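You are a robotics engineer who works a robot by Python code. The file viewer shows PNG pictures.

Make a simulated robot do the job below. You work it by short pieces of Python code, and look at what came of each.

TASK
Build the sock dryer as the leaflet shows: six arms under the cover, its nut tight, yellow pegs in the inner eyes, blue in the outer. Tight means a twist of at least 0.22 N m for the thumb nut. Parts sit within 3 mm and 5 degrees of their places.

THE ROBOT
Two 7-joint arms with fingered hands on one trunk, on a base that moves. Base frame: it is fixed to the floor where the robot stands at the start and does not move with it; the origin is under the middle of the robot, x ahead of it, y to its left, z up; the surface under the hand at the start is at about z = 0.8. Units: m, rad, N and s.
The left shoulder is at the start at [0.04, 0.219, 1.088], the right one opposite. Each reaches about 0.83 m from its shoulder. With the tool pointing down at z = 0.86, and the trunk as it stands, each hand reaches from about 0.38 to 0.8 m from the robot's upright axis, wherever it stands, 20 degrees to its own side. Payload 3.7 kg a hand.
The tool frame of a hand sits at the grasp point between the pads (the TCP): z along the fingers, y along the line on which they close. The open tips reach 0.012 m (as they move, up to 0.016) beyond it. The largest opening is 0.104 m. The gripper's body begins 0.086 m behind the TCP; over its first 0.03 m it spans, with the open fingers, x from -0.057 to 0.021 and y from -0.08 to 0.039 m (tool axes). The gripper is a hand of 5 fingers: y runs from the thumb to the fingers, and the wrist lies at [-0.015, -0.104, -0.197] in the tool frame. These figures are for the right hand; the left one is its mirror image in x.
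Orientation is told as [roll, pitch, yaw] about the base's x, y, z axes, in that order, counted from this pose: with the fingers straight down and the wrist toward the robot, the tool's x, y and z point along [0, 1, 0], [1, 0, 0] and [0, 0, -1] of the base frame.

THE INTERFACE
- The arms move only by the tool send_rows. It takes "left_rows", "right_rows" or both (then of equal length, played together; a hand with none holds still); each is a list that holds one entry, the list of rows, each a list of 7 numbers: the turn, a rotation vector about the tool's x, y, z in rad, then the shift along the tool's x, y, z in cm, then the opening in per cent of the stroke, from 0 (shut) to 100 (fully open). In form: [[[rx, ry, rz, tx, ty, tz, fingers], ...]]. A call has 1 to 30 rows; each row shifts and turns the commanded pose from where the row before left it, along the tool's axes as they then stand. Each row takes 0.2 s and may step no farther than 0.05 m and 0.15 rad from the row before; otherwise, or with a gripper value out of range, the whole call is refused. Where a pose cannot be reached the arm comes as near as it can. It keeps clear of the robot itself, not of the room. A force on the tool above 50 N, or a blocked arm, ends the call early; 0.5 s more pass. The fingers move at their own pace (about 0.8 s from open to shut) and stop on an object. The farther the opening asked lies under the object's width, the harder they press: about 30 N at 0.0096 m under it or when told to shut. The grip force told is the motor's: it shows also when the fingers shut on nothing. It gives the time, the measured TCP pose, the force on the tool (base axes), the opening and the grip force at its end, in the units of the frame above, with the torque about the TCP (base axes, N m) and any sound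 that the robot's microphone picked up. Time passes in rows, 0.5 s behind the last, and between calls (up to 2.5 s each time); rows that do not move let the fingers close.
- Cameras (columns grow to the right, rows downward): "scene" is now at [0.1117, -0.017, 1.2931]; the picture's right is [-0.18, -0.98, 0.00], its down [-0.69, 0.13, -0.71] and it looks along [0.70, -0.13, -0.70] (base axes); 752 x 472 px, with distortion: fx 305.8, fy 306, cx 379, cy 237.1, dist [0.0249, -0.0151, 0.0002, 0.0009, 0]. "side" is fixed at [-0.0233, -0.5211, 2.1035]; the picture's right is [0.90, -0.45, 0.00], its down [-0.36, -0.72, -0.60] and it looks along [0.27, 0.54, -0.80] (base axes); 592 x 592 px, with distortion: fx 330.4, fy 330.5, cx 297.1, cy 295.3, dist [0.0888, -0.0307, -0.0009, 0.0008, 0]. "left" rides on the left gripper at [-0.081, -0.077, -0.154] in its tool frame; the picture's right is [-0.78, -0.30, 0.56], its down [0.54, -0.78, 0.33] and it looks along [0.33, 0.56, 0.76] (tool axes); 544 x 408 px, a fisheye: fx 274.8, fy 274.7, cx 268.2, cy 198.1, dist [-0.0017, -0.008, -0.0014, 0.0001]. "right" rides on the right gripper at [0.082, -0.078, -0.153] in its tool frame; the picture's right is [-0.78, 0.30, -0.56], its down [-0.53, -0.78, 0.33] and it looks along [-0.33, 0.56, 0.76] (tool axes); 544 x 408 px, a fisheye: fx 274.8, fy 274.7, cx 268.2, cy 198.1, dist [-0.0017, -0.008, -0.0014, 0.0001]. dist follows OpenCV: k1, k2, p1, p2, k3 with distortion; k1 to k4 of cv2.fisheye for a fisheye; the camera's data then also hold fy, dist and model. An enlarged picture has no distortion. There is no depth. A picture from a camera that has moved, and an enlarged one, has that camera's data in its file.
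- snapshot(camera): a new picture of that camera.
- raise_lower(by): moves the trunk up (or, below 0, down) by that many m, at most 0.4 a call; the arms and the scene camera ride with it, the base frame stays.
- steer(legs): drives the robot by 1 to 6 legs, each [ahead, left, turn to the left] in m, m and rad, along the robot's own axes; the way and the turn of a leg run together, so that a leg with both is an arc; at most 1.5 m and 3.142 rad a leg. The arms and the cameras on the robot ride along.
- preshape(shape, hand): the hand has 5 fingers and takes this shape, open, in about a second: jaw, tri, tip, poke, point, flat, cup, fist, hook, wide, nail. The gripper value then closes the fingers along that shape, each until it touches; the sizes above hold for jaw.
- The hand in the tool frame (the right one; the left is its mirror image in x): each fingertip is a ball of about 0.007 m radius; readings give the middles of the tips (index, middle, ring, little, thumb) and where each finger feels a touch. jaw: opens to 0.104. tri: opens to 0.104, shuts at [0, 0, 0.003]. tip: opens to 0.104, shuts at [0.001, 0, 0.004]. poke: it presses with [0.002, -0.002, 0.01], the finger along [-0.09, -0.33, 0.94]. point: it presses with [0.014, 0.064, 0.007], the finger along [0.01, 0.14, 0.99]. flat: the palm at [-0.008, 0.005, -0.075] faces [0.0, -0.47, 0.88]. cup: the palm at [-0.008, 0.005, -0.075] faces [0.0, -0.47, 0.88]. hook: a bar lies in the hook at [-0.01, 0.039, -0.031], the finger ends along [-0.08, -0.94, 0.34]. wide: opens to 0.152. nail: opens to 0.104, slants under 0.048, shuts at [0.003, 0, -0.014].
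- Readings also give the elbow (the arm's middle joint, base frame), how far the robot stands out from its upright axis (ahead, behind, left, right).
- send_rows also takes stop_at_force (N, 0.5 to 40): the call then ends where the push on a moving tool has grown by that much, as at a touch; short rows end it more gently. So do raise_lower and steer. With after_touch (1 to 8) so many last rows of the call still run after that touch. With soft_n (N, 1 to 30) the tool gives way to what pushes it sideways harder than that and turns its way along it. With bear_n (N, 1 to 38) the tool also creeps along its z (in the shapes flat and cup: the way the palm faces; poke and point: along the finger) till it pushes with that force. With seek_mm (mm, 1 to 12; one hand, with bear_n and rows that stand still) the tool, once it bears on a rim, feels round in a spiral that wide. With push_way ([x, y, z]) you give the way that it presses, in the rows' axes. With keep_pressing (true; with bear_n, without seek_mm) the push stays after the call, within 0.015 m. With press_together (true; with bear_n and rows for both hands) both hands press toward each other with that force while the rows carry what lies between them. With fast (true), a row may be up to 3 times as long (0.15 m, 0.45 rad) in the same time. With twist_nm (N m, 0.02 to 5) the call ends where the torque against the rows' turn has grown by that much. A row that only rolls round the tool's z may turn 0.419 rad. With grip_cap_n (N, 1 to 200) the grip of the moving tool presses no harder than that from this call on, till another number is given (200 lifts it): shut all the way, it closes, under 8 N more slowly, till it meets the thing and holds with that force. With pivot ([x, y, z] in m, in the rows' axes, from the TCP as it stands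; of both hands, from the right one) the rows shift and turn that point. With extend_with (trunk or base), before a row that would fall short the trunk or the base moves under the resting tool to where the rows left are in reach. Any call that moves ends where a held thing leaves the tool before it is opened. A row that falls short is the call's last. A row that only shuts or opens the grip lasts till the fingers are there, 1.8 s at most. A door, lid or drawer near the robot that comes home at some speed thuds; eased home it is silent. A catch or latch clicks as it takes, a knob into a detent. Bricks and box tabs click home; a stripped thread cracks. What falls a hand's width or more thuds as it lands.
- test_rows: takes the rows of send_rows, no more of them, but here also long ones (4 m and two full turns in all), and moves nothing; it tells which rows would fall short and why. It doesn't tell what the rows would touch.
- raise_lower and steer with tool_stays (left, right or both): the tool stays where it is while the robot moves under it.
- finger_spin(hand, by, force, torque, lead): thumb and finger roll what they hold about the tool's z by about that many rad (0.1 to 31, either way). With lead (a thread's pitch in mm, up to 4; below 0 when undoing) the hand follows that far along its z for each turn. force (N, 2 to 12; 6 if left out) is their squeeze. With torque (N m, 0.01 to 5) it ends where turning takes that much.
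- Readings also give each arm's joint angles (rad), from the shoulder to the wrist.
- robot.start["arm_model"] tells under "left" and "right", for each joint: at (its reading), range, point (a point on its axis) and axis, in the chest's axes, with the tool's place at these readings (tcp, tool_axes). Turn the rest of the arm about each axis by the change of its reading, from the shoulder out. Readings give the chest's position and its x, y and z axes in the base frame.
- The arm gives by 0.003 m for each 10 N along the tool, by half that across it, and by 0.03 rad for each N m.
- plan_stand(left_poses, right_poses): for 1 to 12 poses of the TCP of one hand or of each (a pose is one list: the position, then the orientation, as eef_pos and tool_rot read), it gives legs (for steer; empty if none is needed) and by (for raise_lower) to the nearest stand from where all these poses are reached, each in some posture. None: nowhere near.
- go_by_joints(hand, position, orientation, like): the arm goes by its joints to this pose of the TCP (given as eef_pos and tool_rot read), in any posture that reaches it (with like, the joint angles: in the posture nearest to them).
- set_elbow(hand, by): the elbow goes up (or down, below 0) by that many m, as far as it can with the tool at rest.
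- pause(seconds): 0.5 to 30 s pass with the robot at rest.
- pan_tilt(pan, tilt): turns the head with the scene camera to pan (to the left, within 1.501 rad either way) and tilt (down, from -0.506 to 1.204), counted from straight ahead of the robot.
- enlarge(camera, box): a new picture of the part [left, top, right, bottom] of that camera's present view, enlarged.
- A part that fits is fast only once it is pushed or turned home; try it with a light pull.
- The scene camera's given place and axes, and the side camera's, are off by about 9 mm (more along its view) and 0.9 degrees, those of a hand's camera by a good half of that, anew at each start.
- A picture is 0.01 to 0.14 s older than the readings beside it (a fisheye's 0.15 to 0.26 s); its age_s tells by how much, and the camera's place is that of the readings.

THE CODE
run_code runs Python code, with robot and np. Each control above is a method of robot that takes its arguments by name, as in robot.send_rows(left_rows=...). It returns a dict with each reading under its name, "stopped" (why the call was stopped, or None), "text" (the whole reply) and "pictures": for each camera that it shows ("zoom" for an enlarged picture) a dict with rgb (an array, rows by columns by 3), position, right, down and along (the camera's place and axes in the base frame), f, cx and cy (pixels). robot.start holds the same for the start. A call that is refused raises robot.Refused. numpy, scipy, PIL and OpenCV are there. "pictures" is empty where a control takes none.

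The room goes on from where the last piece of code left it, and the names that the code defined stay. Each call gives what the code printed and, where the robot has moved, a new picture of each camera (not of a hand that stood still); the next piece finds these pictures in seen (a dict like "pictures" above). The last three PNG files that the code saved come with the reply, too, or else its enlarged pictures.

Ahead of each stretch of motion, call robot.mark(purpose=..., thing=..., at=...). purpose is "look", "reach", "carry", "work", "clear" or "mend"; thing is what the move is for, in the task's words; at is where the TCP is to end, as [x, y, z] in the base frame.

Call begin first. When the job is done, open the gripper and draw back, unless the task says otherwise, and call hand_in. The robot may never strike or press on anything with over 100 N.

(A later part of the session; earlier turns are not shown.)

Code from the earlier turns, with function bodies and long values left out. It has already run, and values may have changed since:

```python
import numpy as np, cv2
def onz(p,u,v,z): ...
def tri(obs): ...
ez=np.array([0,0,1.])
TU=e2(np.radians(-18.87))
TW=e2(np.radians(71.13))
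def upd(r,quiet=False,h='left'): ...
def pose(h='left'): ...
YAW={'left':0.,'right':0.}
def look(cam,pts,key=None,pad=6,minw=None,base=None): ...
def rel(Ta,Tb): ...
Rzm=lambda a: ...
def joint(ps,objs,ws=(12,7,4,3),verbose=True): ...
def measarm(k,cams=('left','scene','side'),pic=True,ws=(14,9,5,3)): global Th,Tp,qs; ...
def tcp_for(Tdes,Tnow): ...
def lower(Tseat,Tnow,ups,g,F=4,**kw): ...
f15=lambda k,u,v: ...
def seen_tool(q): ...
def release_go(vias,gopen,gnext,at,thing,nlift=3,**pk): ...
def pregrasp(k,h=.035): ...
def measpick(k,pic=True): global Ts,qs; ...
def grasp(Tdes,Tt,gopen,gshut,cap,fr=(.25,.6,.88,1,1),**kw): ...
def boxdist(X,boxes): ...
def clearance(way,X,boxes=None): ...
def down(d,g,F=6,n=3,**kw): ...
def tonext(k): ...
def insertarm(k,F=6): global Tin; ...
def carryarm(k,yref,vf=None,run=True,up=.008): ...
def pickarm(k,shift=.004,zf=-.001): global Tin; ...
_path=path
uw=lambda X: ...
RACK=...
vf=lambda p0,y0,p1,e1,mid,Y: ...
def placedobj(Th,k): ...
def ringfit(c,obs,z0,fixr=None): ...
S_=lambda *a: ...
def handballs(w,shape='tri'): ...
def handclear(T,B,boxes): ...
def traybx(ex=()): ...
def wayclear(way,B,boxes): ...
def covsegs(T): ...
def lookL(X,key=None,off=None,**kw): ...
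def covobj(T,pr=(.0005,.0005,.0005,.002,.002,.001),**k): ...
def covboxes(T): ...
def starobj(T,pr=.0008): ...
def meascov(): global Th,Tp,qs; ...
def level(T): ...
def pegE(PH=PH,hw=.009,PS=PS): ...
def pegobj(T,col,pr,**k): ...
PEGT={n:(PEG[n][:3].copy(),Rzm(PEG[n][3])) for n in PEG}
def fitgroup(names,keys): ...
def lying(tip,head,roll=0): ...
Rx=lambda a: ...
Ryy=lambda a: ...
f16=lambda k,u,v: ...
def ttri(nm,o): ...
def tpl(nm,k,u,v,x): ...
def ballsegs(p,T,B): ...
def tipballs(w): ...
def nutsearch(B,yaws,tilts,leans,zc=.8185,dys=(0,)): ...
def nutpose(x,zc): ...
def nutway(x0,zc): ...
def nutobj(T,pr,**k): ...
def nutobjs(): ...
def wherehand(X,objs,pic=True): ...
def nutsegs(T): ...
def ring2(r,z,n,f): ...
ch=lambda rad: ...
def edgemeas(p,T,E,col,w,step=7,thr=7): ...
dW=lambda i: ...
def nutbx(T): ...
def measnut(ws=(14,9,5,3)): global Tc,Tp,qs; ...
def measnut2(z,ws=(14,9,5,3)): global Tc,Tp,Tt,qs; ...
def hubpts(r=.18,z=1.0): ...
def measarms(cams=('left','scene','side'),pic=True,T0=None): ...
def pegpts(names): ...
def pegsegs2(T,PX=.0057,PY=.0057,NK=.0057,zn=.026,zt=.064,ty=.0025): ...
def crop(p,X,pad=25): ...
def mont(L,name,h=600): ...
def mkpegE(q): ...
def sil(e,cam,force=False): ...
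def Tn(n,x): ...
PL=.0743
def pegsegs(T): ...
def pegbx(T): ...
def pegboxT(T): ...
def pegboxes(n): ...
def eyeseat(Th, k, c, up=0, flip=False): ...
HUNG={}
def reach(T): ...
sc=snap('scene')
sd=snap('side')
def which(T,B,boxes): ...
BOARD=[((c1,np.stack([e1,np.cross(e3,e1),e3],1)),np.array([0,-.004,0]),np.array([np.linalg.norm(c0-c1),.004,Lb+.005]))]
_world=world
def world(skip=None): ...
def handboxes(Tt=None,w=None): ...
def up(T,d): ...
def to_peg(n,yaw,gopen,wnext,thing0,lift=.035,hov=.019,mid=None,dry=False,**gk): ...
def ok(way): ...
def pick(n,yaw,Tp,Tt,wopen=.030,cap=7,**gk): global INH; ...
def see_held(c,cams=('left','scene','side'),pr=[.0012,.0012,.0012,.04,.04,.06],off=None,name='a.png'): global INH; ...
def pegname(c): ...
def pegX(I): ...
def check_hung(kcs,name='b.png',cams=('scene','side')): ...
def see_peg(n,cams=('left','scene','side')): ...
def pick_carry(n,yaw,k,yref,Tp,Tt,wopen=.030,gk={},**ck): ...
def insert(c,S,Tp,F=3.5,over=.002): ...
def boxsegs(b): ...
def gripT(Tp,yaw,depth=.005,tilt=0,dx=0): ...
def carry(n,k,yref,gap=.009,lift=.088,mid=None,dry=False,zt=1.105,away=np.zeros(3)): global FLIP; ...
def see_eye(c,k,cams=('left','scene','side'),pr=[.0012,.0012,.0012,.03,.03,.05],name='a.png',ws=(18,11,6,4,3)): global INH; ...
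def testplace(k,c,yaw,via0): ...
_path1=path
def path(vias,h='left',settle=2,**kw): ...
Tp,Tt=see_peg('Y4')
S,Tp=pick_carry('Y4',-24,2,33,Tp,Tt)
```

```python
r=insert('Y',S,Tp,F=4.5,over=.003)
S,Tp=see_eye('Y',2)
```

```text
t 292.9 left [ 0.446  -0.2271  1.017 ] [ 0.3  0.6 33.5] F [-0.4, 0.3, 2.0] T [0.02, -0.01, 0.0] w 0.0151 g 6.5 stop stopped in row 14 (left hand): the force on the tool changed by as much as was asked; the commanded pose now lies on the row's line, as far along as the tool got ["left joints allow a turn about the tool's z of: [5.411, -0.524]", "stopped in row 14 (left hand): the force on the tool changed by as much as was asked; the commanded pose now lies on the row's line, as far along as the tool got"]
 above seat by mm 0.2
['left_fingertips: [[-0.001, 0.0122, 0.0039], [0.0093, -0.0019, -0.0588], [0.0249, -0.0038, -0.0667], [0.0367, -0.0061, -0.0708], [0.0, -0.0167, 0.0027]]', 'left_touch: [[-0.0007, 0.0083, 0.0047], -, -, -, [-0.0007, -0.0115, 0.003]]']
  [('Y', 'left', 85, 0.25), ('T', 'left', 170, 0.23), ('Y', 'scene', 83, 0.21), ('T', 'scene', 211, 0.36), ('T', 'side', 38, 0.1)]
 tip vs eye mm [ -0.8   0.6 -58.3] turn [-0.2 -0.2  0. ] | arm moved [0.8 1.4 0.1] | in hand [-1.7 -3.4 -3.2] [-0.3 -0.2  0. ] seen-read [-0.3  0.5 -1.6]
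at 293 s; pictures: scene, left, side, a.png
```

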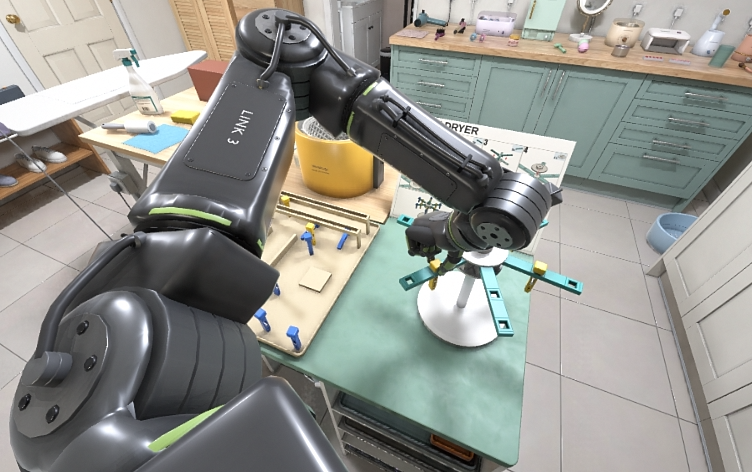

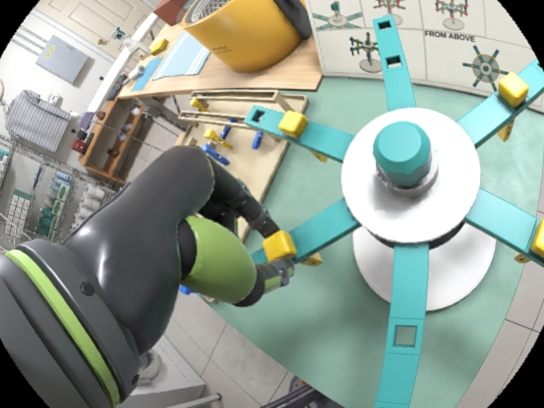

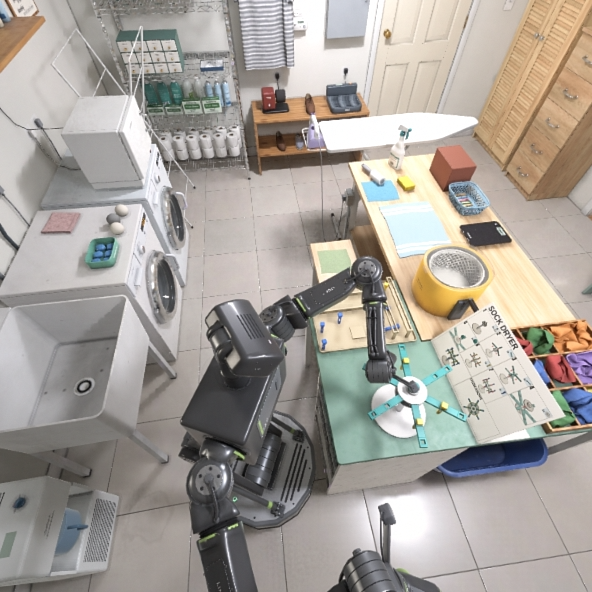

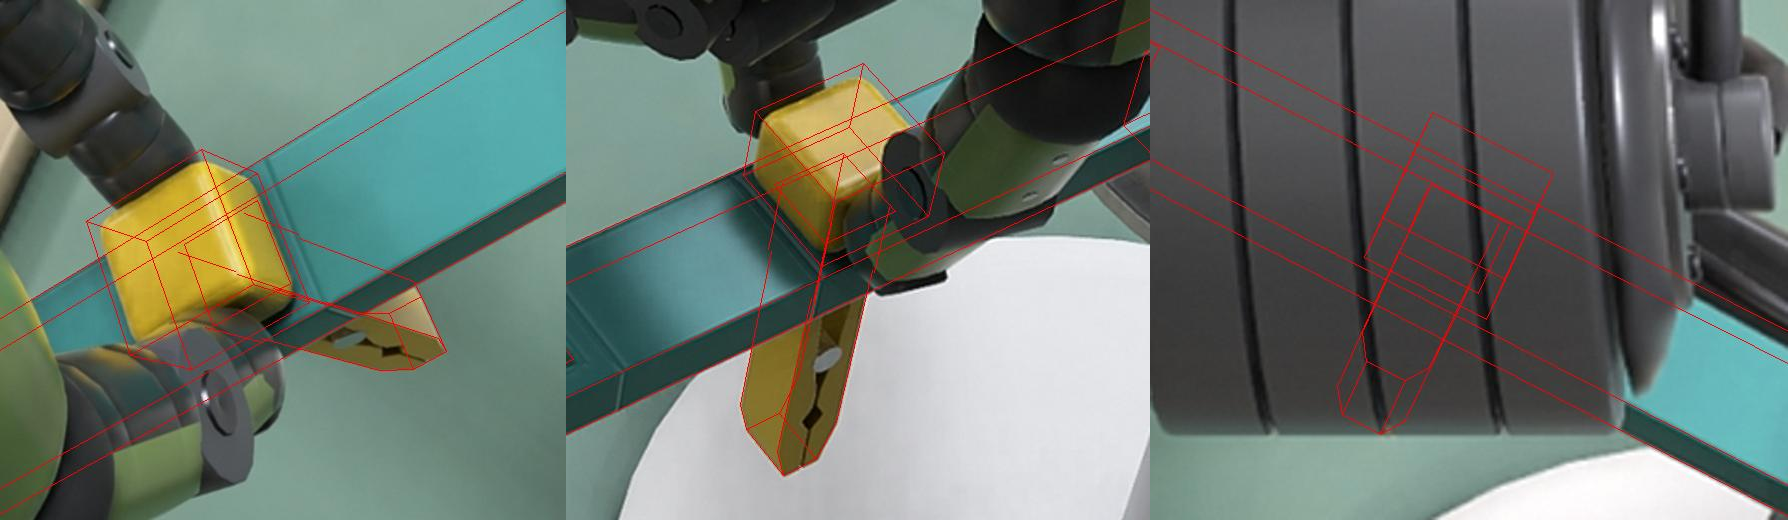

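```python
HUNG[(2,'Y')]='Y4'
print(which(gripT(PEGT['Y3'],74),tipballs(.030),world('Y3')))
to_peg('Y3',74,.030,.030,'yellow peg',lift=.045,hov=.022)
check_hung([(2,'Y')],name='c.png')
Tp,Tt=see_peg('Y3')
```

```text
(15, 'ball', 72, 'box', [0.64, 0.07, 0.87])
17 rows; clear [  2   8  26  38  63  76  72  74  88 108  98  77  48  20  12  12  12] every row is in reach
t 298.0 left [0.6726 0.0661 0.8974] [-0.1  0.1 74.3] F [0.4, 0.8, 0.1] T [0.0, 0.01, 0.01] w 0.0309 g 0.0 stop None ["left joints allow a turn about the tool's z of: [1.571, -1.222]"]
 hung 2 Y head bottom vs seat mm [-0.  -0.1  0.5] turn [ 0.2  0.  -0.3] arm moved [0.3 0.7 0. ]
  [('Y', 'left', 133, 0.34), ('Y', 'scene', 94, 0.2), ('Y', 'side', 64, 0.21)]
 peg moved [-0.2 -0.   0.1] [-0.  -0.   0.2] seen-read [ 1.7  4.3 -3.2] peg in tool [ 0.4 -0.8 17.1]
at 298 s; pictures: scene, left, side, c.png, a.png
```

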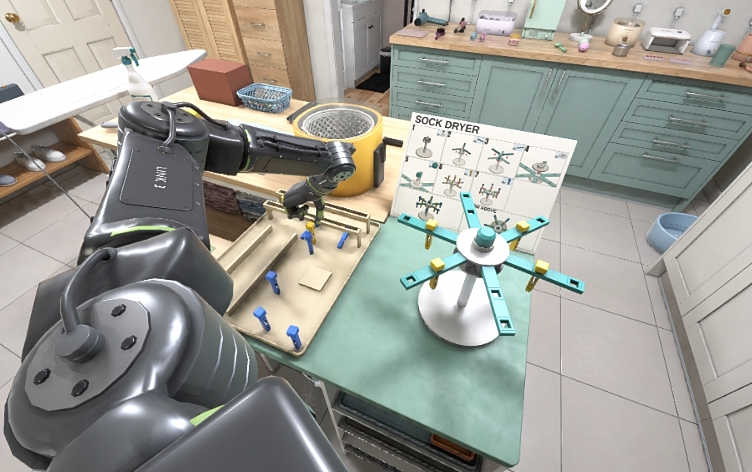

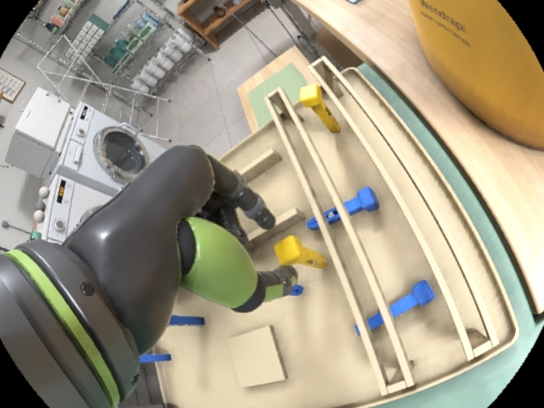

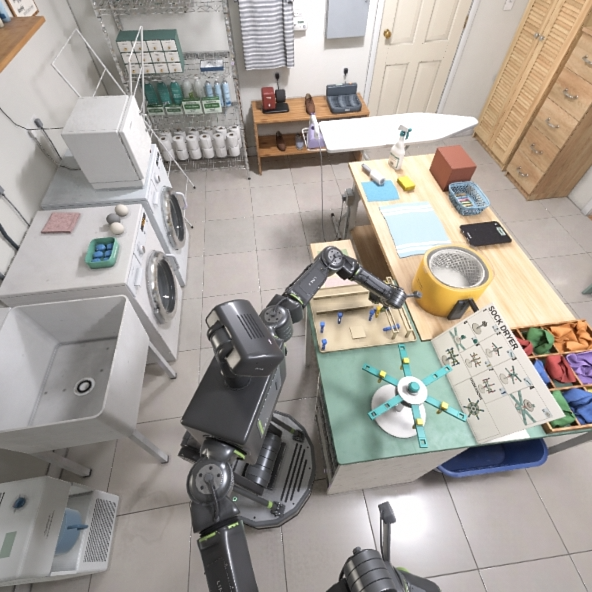

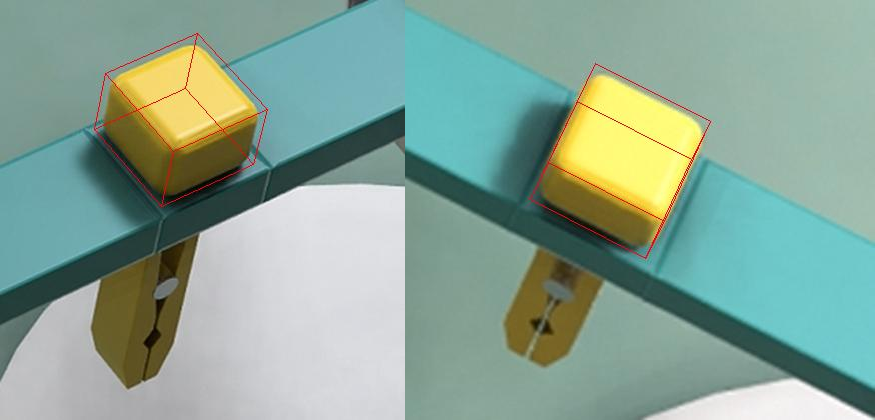

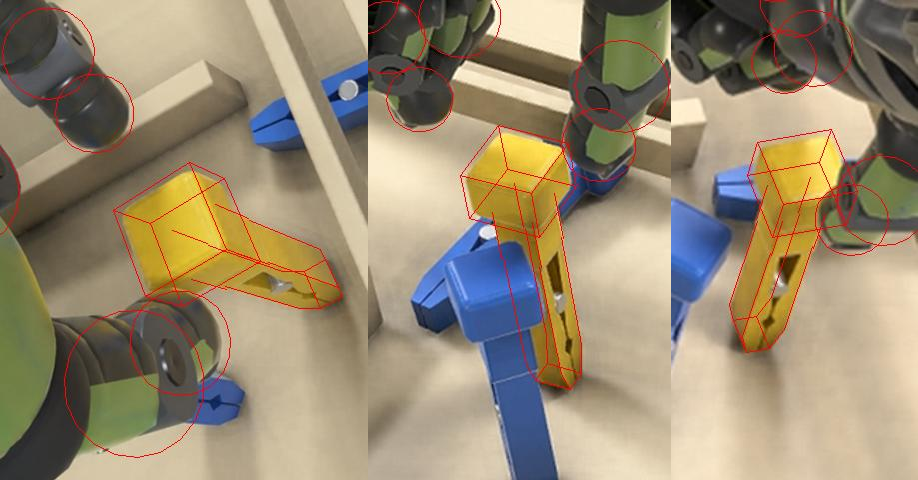

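```python
TpY,TtY=Tp,Tt
def lyingT(n,pin_vertical):
    T=PEGT[n]; a=T[1][:,2].copy(); a[2]=0; a/=np.linalg.norm(a); sl=np.arcsin((.00935-(.0049 if pin_vertical else .0054))/((.0743 if pin_vertical else .066)-.0115)); a=a*np.cos(sl)+ez*np.sin(sl)
    h=np.cross(ez,a); h/=np.linalg.norm(h); v=np.cross(a,h)
    R=np.stack([v,-h,a],1) if pin_vertical else np.stack([h,v,a],1)
    assert np.linalg.det(R)>0
    return (np.r_[T[0][:2],.8030+.0102],R)
L=[]; LYP={}
for n,pv in[('B5',True),('B6',False)]:
    T=lyingT(n,pv); X=np.concatenate(pegsegs(T)); X2=np.r_[X,X-TU*.03,X+TW*.025,X-TW*.02]
    ps=[lookL(X2,off=TtY[0]-pose()[0],pad=4,minw=(100,75)),look('scene',X2,pad=3,minw=(50,40)),look('side',X2,pad=3,minw=(50,50))]; LYP[n]=ps
    o=pegobj(T,'B',[.002,.002,.0015,.02,.02,.04]); o['boxes']=lambda T:pegbx(T)+handboxes()+sum([pegboxes(m) for m in('Y3','B4')],[])+RACK
    Ts,qs,C=joint(ps,[o],ws=(18,11,6,4,3),verbose=2); PEGT[n]=Ts[0]; print(n,uw(Ts[0][0]),uw(Ts[0][0]-Ts[0][1][:,2]*PL),Ts[0][1].round(3))
    mont([(crop(q,X2,10),dict(segs=pegsegs(Ts[0]))) for q in qs],n+'.png',520)
LYP['Y6']=lookL(np.concatenate(pegsegs(PEGT['Y6'])),off=TtY[0]-pose()[0],pad=20)
```

```text
[('B', 'left', 97, 0.33), ('B', 'scene', 64, 0.17), ('B', 'side', 20, 0.09)]
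  d [([0.0, 0.8, -0.3], [-0.0, -0.36, -0.86]), ([0.8, -1.2, 0.4], [-0.07, -0.03, -0.05]), ([-0.1, 0.1, -0.1], [0.01, 0.02, 0.03]), ([-0.2, 0.2, -0.0], [0.0, 0.0, 0.0])]
B5 [0.6893 0.3145 0.8129] [0.6158 0.3241 0.8073] [[-0.07  -0.443  0.894]
 [ 0.032 -0.897 -0.442]
 [ 0.997 -0.003  0.077]]
  [('B', 'left', 99, 0.13), ('B', 'scene', 104, 0.18), ('B', 'side', 71, 0.1)]
  d [([-0.5, 0.8, 0.1], [-0.52, 0.05, -0.29]), ([0.2, -1.2, -0.3], [-0.11, -0.03, 0.03]), ([0.0, 0.1, 0.0], [0.01, -0.01, 0.01]), ([-0.0, 0.3, 0.1], [0.01, -0.0, 0.0])]
B6 [0.6984 0.2173 0.8133] [0.6246 0.2098 0.8078] [[ 0.226 -0.07   0.972]
 [ 0.974  0.025 -0.225]
 [-0.009  0.997  0.074]]
at 298 s; pictures: B5.png, B6.png
```

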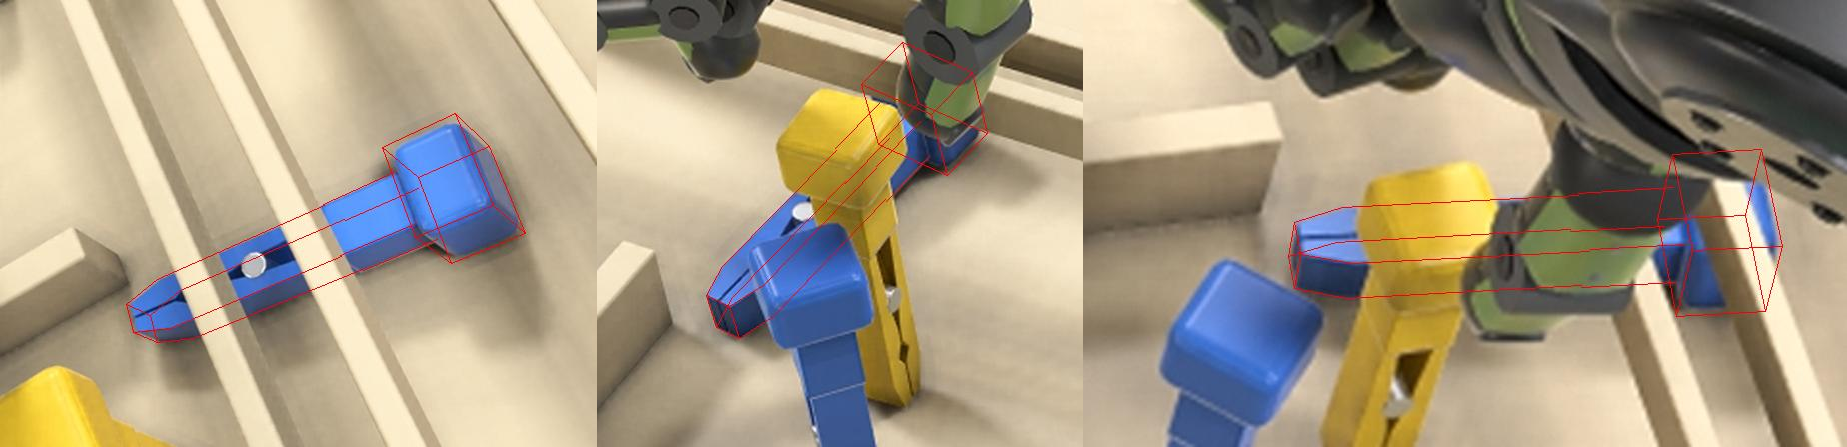

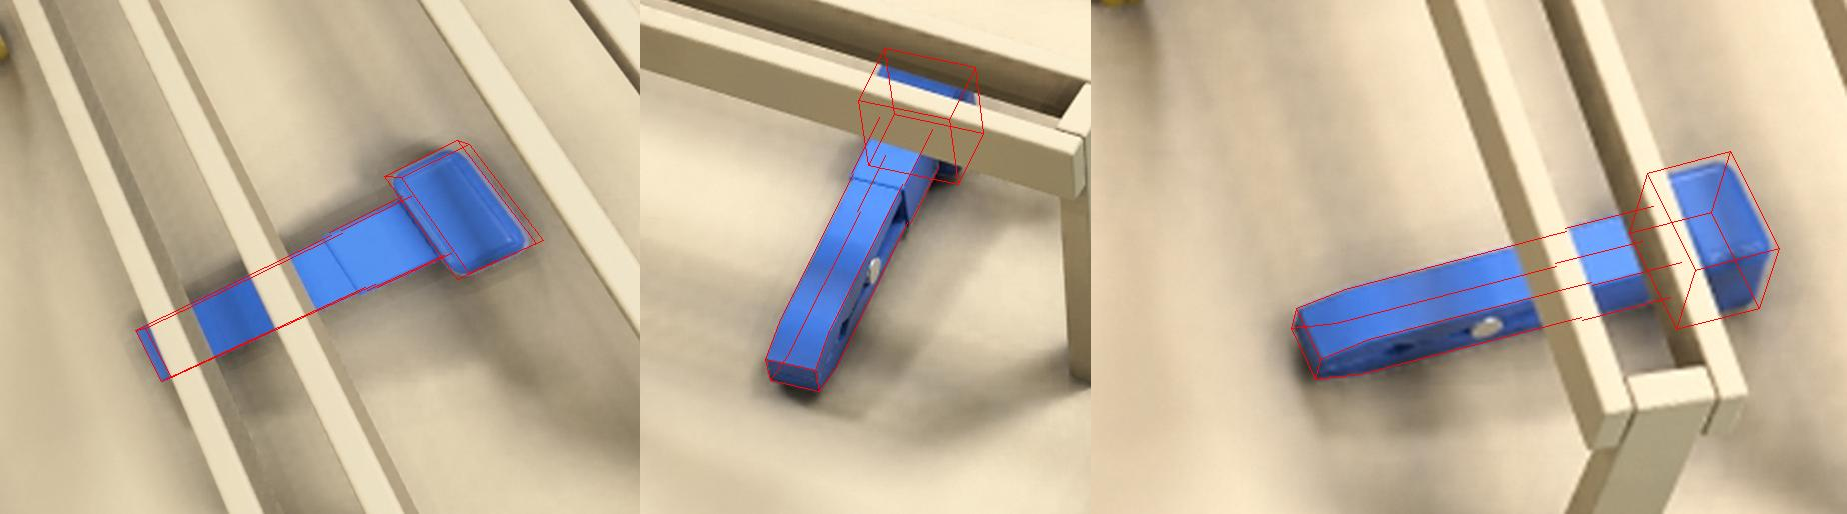

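```python
S,Tp=pick_carry('Y3',74.3,0,93,TpY,TtY)
```

```text
t 300.5 left [0.6721 0.0664 0.8775] [ 0.1  0.1 74.3] F [-0.4, -0.1, 0.4] T [-0.01, 0.0, 0.01] w 0.0144 g 6.9 stop None ["left joints allow a turn about the tool's z of: [1.571, -1.222]"]
['left_fingertips: [[-0.0008, 0.013, 0.0038], [0.0091, -0.0036, -0.051], [0.0249, -0.0065, -0.0589], [0.0365, -0.0082, -0.0656], [0.0002, -0.0166, 0.0028]]', 'left_touch: [[-0.0013, 0.0082, 0.0041], -, -, -, [0.0005, -0.0112, 0.0032]]']
  [('Y', 'left', 113, 0.26), ('Y', 'scene', 59, 0.27), ('Y', 'side', 38, 0.18)]
 in hand [-0.8 -2.7 -1.2] change [-0.8 -2.7 -0. ] [-0.  -3.4 -0.3] axis [-0.017 -0.052  0.999] seen-read [ 2.3  5.1 -3.9]
17 rows to [ 0.   3.4 93. ] hand [ 13  18  46  82 111 138 125 117 106  98  96  92  88  75  69  69  69] peg [ 12  14  17  26  56  85 111 102  73  49  46  52  33  15   9   9   9] every row is in reach
t 304.7 left [ 0.6003 -0.3093  1.0838] [ 0.1  3.3 92.8] F [-0.1, -0.4, -0.1] T [-0.03, 0.0, 0.01] w 0.0144 g 6.9 stop None ["left joints allow a turn about the tool's z of: [4.363, -0.175]"]
['left_fingertips: [[-0.0008, 0.013, 0.0038], [0.0074, -0.0023, -0.0594], [0.025, -0.0048, -0.065], [0.0373, -0.005, -0.07], [-0.0002, -0.0159, 0.0026]]', 'left_touch: [[0.0002, 0.0078, 0.0038], -, -, -, [0.0006, -0.0115, 0.003]]']
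  [('Y', 'left', 99, 0.44), ('T', 'left', 283, 0.21), ('Y', 'scene', 106, 0.58), ('T', 'scene', 194, 0.24), ('Y', 'side', 51, 0.57), ('T', 'side', 88, 0.13)]
 tip vs eye mm [0.4 1.9 6.9] turn [ 0.1  0.4 -1.5] | arm moved [0.7 1.  0.2] | in hand [-0.6 -1.7 -0.6] [-0.   0.3 -1.3] seen-read [ 1.  -0.4 -0.4]
at 305 s; pictures: scene, left, side, b.png, a.png
```

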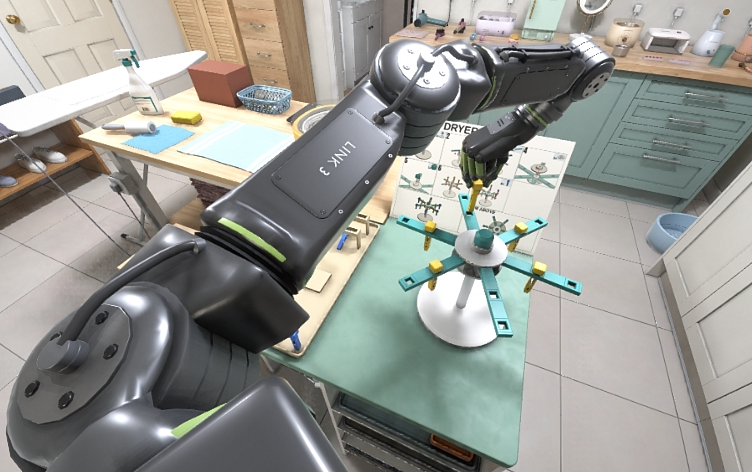

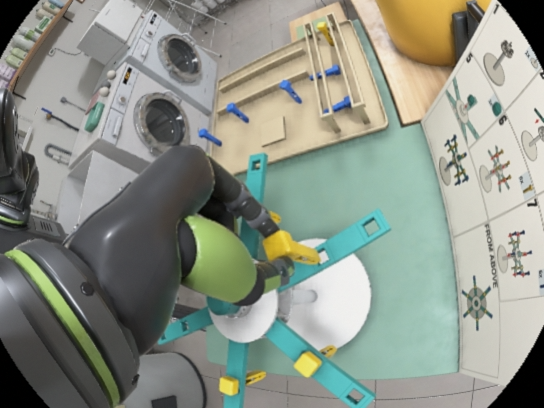

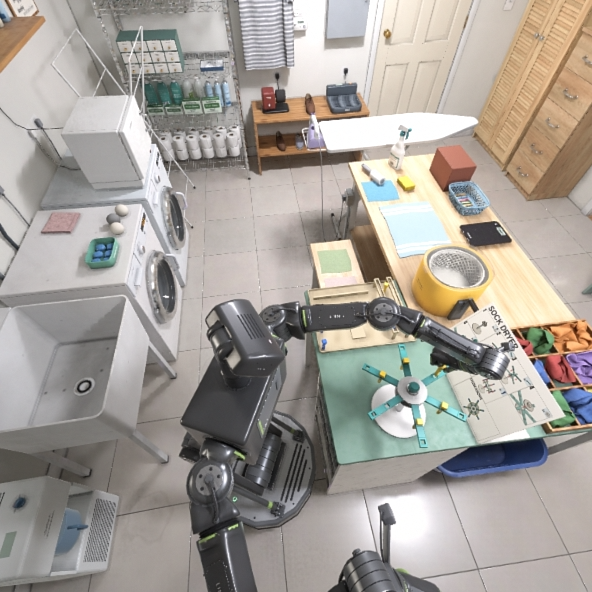

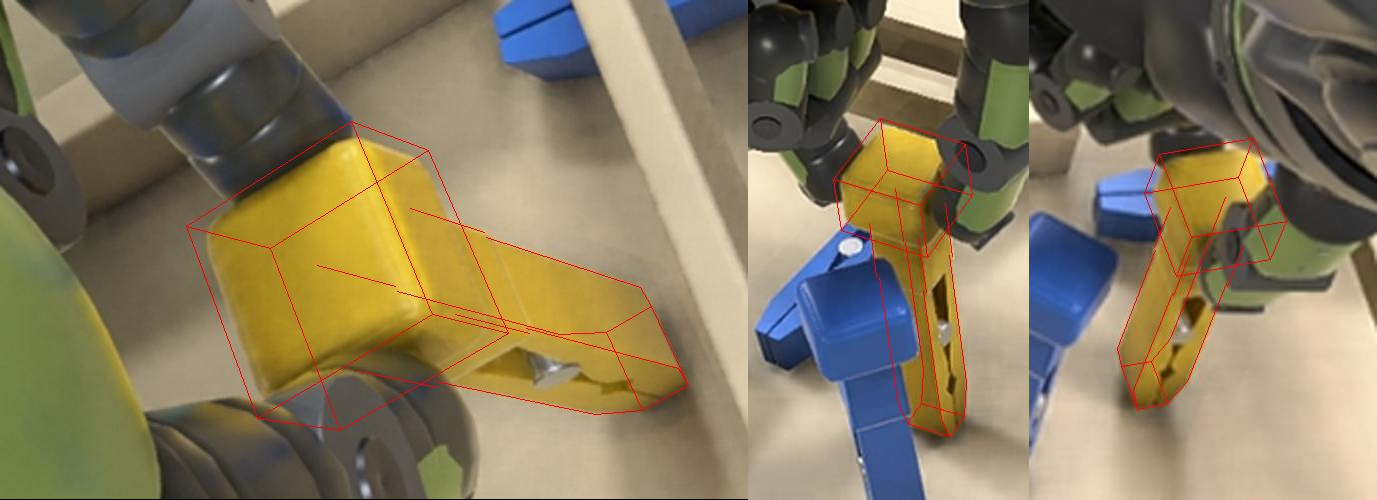

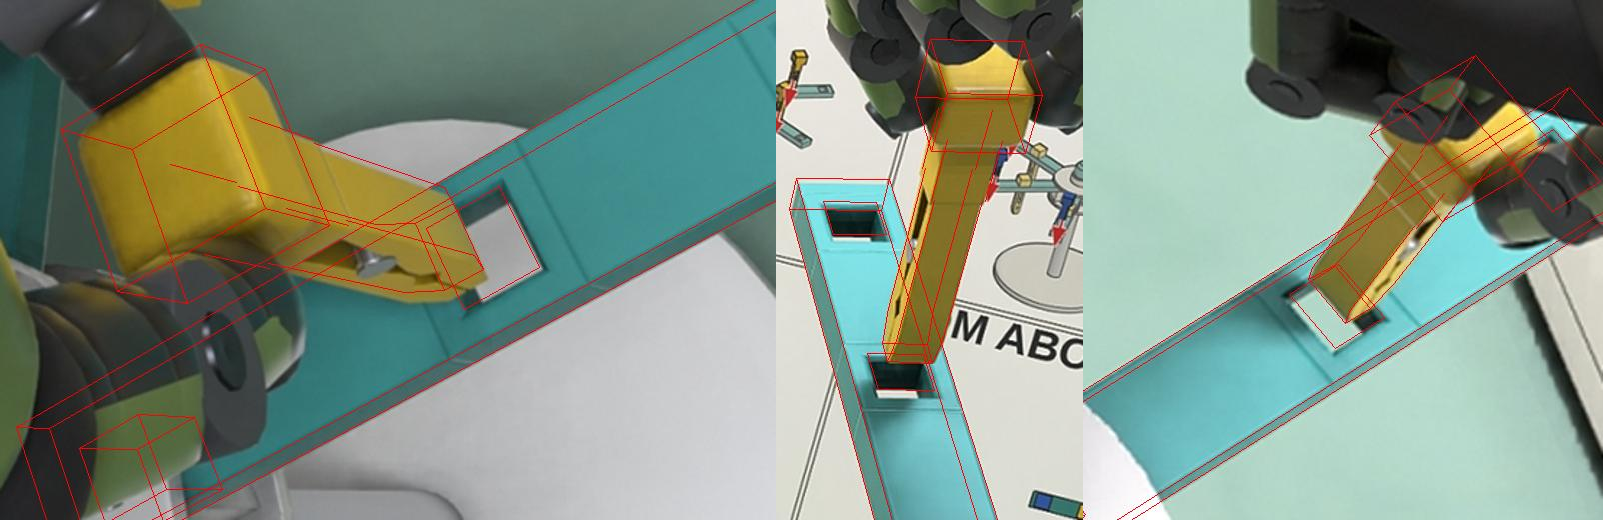

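```python
r=upd(robot.pause(seconds=0.5))
S,Tp=see_eye('Y',0,name='b.png')
D=rel(S,Tp); assert np.linalg.norm(D[0][:2])<.005
r=insert('Y',S,Tp,F=4.5,over=.003)
S,Tp=see_eye('Y',0)
```

```text
t 305.2 left [ 0.6003 -0.3095  1.0839] [ 0.1  3.3 92.8] F [0.6, 0.4, 0.0] T [-0.01, -0.02, 0.04] w 0.0144 g 7.3 stop None []
  [('Y', 'left', 119, 0.21), ('T', 'left', 283, 0.2), ('Y', 'scene', 96, 0.17), ('T', 'scene', 194, 0.29), ('Y', 'side', 52, 0.25), ('T', 'side', 89, 0.1)]
 tip vs eye mm [0.2 1.3 7.5] turn [ 0.   1.1 -0.4] | arm moved [0.3 0.8 0.1] | in hand [-0.9 -2.1 -1.3] [0.1 0.9 1. ] seen-read [ 0.8  0.6 -0.7]
t 309.1 left [ 0.6014 -0.3109  1.0159] [ 0.3  2.1 93.3] F [0.4, -0.6, 1.3] T [0.0, -0.02, 0.0] w 0.0145 g 7.1 stop stopped in row 14 (left hand): the force on the tool changed by as much as was asked; the commanded pose now lies on the row's line, as far along as the tool got ["left joints allow a turn about the tool's z of: [2.618, -0.175]", "stopped in row 14 (left hand): the force on the tool changed by as much as was asked; the commanded pose now lies on the row's line, as far along as the tool got"]
 above seat by mm -0.2
['left_fingertips: [[-0.0008, 0.013, 0.0038], [0.0074, -0.0023, -0.0594], [0.025, -0.0048, -0.065], [0.0373, -0.005, -0.07], [-0.0002, -0.0159, 0.0026]]', 'left_touch: [[0.0, 0.0083, 0.0038], -, -, -, [0.0003, -0.0112, 0.003]]']
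  [('Y', 'left', 92, 0.27), ('T', 'left', 217, 0.38), ('Y', 'scene', 25, 0.09), ('T', 'scene', 61, 0.31), ('Y', 'side', 8, 0.43), ('T', 'side', 43, 0.13)]
 tip vs eye mm [ -0.4  -0.2 -59.8] turn [-0.1 -0.   0.4] | arm moved [-0.   0.7  0.1] | in hand [-1.2 -2.5 -2.6] [-0.2 -0.1  0.1] seen-read [ 0.6  0.1 -1.3]
at 309 s; pictures: scene, left, side, b.png, a.png
```

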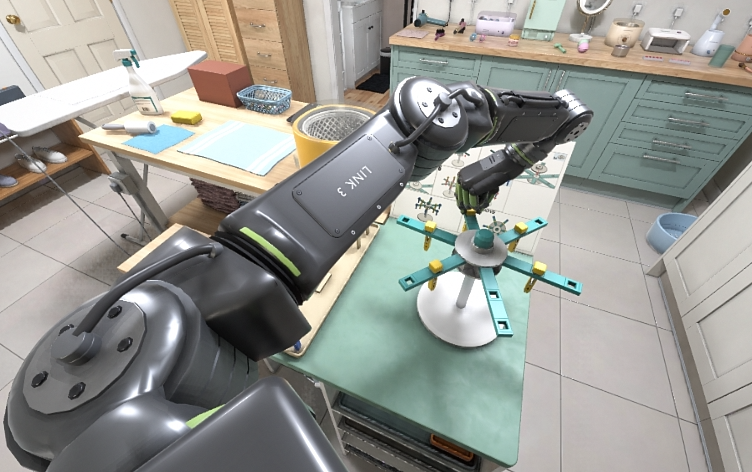

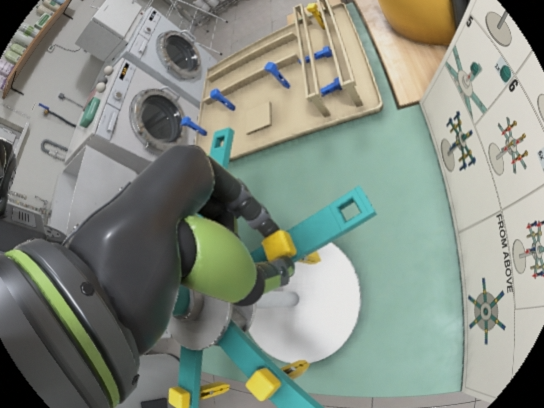

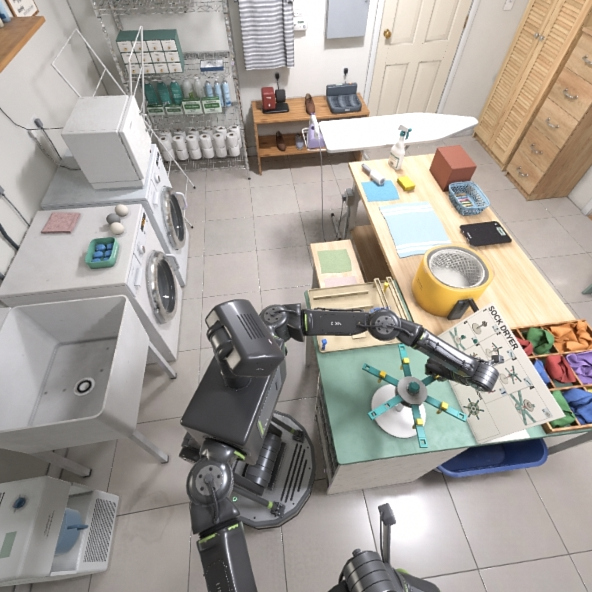

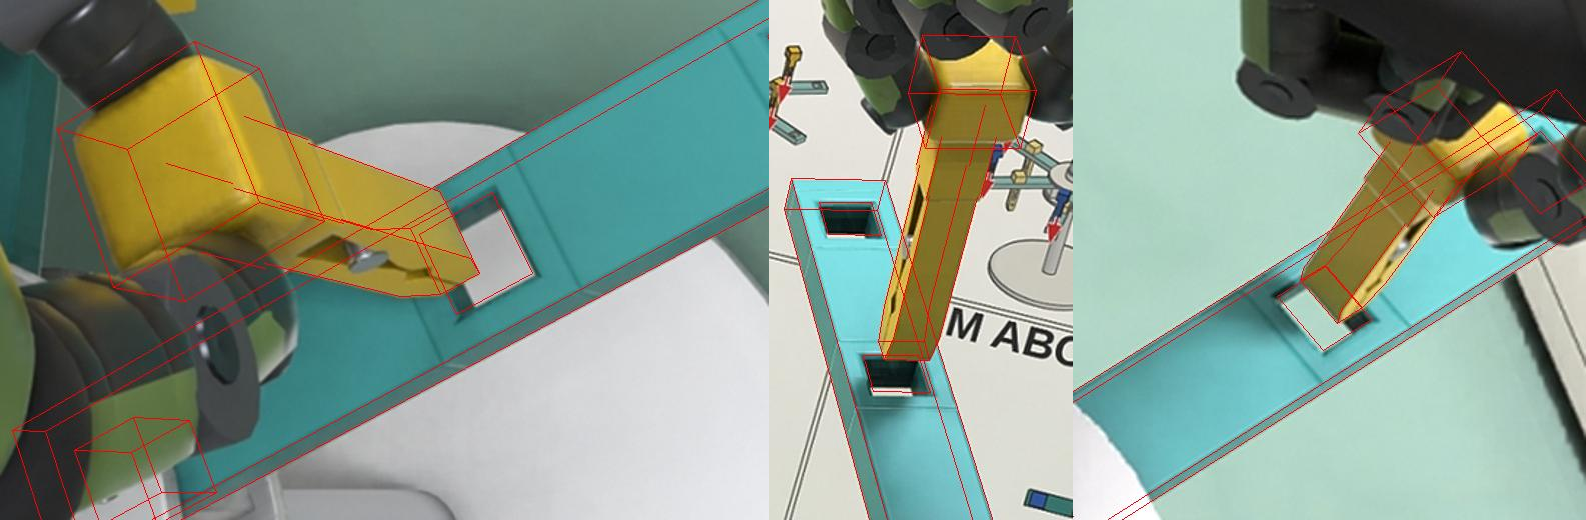

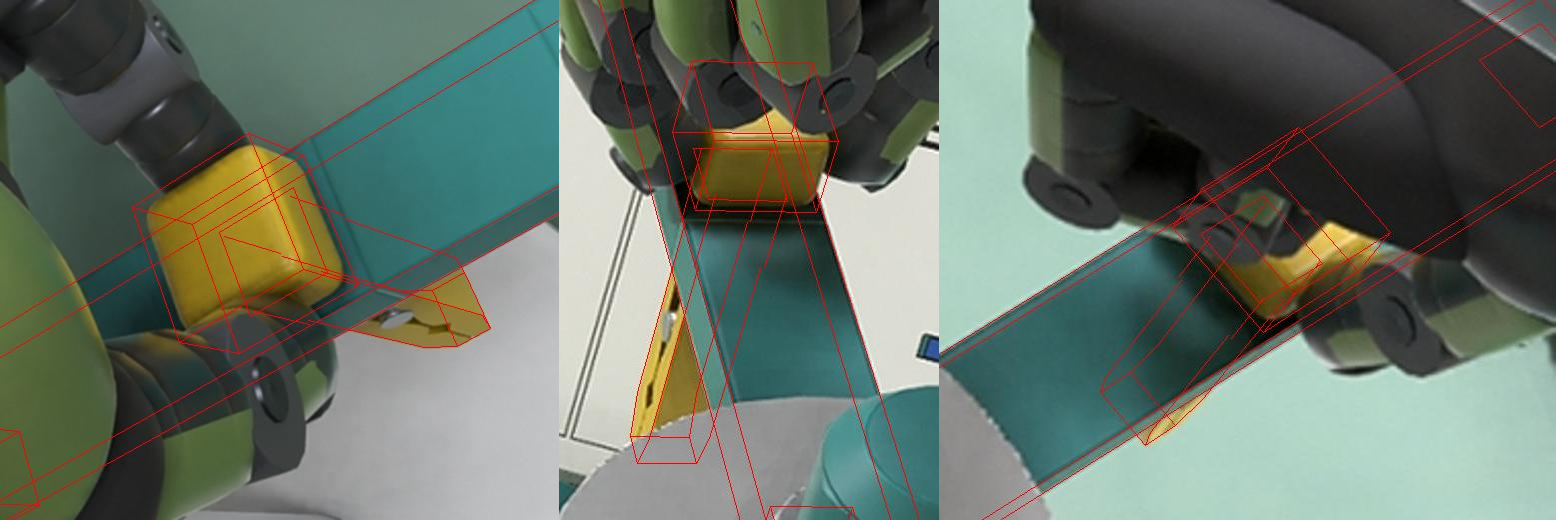

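```python
HUNG[(0,'Y')]='Y3'
cD,_=tri([(sc,338,122),(sd,456,267)]); rD=np.mean([np.linalg.norm((onz(sc,u,v,cD[2])-cD)[:2]) for u,v in[(293,122),(383,121)]]); print(cD,rD,[onz(sc,u,v,.80) for u,v in[(335,195),(310,188),(365,188)]])
print(tri([(sc,379,150),(sd,466,305)]))
DRYER=[((np.r_[cD[:2],.8],Rzm(a)),np.array([-rD,-rD*.42,0]),np.array([rD,rD*.42,cD[2]-.8+.005])) for a in(0,np.pi/4,np.pi/2,3*np.pi/4)]
def world(skip=None): return _world(skip)+BOARD+DRYER
for y in(46,52,56):
    for dx in(0,-.002): print(y,dx,[which(gripT(PEGT['Y6'],y,.0045,dx=dx),tipballs(w),world('Y6')) for w in(.015,.028)],which(gripT(PEGT['Y6'],y),tipballs(.028),DRYER))
to_peg('Y6',52,.030,.028,'yellow peg',lift=.045,hov=.022,dry=True,depth=.0045,dx=-.0015)
```

```text
[1.0305 0.0429 0.9909] 0.1426018217858738 [array([0.9013, 0.048 , 0.8   ]), array([0.9333, 0.1393, 0.8   ]), array([ 0.9484, -0.0476,  0.8   ])]
(array([ 0.9893, -0.0971,  0.9182]), array([0.0064, 0.0064]))
46 0 [(2, 'ball', 0, 'box', [0.78, 0.06, 0.86]), (0, 'ball', 0, 'box', [0.78, 0.06, 0.86])] (77, 'ball', 126, 'box', [1.03, 0.04, 0.9])
46 -0.002 [(4, 'ball', 0, 'box', [0.78, 0.06, 0.86]), (1, 'ball', 0, 'box', [0.78, 0.06, 0.86])] (77, 'ball', 126, 'box', [1.03, 0.04, 0.9])
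52 0 [(3, 'ball', 0, 'box', [0.78, 0.06, 0.86]), (1, 'ball', 0, 'box', [0.78, 0.06, 0.86])] (66, 'ball', 126, 'box', [1.03, 0.04, 0.9])
52 -0.002 [(5, 'ball', 1, 'box', [0.78, 0.06, 0.86]), (3, 'ball', 0, 'box', [0.78, 0.06, 0.86])] (66, 'ball', 126, 'box', [1.03, 0.04, 0.9])
56 0 [(4, 'ball', 0, 'box', [0.78, 0.06, 0.86]), (3, 'ball', 0, 'box', [0.78, 0.06, 0.86])] (59, 'ball', 126, 'box', [1.03, 0.04, 0.9])
56 -0.002 [(6, 'ball', 1, 'box', [0.78, 0.06, 0.86]), (5, 'ball', 0, 'box', [0.78, 0.06, 0.86])] (59, 'ball', 126, 'box', [1.03, 0.04, 0.9])
20 rows; clear [  3   9  26  37  62  79  83  97 118 140 145 128 111  95  76  49  21  12  12  12] every row is in reach
at 309 s; pictures: scene, side
```

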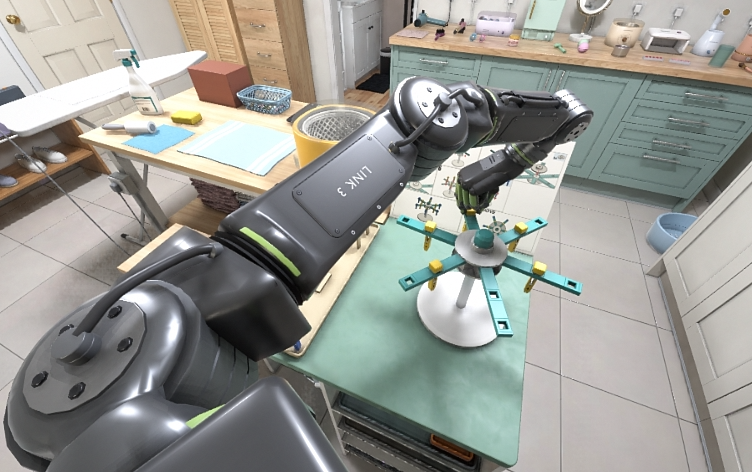

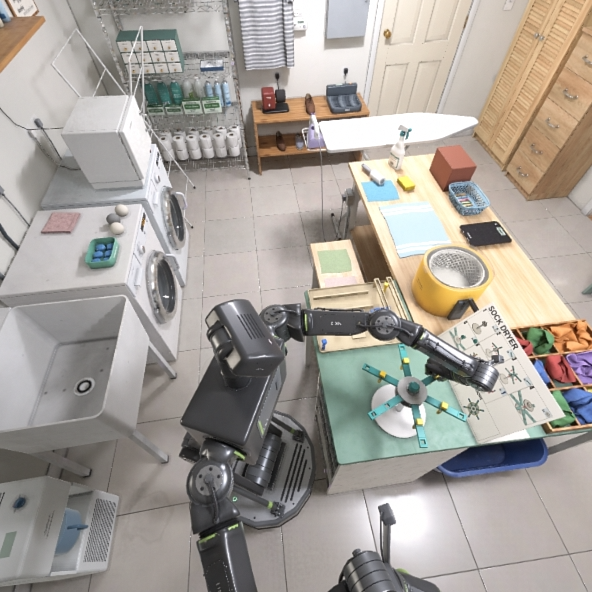

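```python
GK=dict(depth=.0045,dx=-.001)
to_peg('Y6',54,.030,.028,'yellow peg',lift=.045,hov=.022,**GK)
check_hung([(0,'Y')],name='c.png')
Tp,Tt=see_peg('Y6')
```

```text
20 rows; clear [  3   9  26  37  62  79  84  97 118 141 146 129 111  95  76  49  21  12  12  12] every row is in reach
t 314.8 left [0.7846 0.1644 0.8989] [-0.3 -0.4 54.1] F [0.8, 0.1, -0.3] T [0.01, -0.02, 0.02] w 0.0287 g 0.1 stop None ["left joints allow a turn about the tool's z of: [0.873, -0.349]"]
 hung 0 Y head bottom vs seat mm [-0.1 -0.3  0.1] turn [-0.1  0.1  0.3] arm moved [0.2 0.5 0.1]
  [('Y', 'left', 104, 0.34), ('Y', 'scene', 60, 0.29), ('Y', 'side', 40, 0.18)]
 peg moved [-0.1  0.3  0.1] [-0.   0.  -0.1] seen-read [ 2.1  2.4 -2.3] peg in tool [ 2.1 -0.6 19.8]
at 315 s; pictures: scene, left, side, c.png, a.png
```

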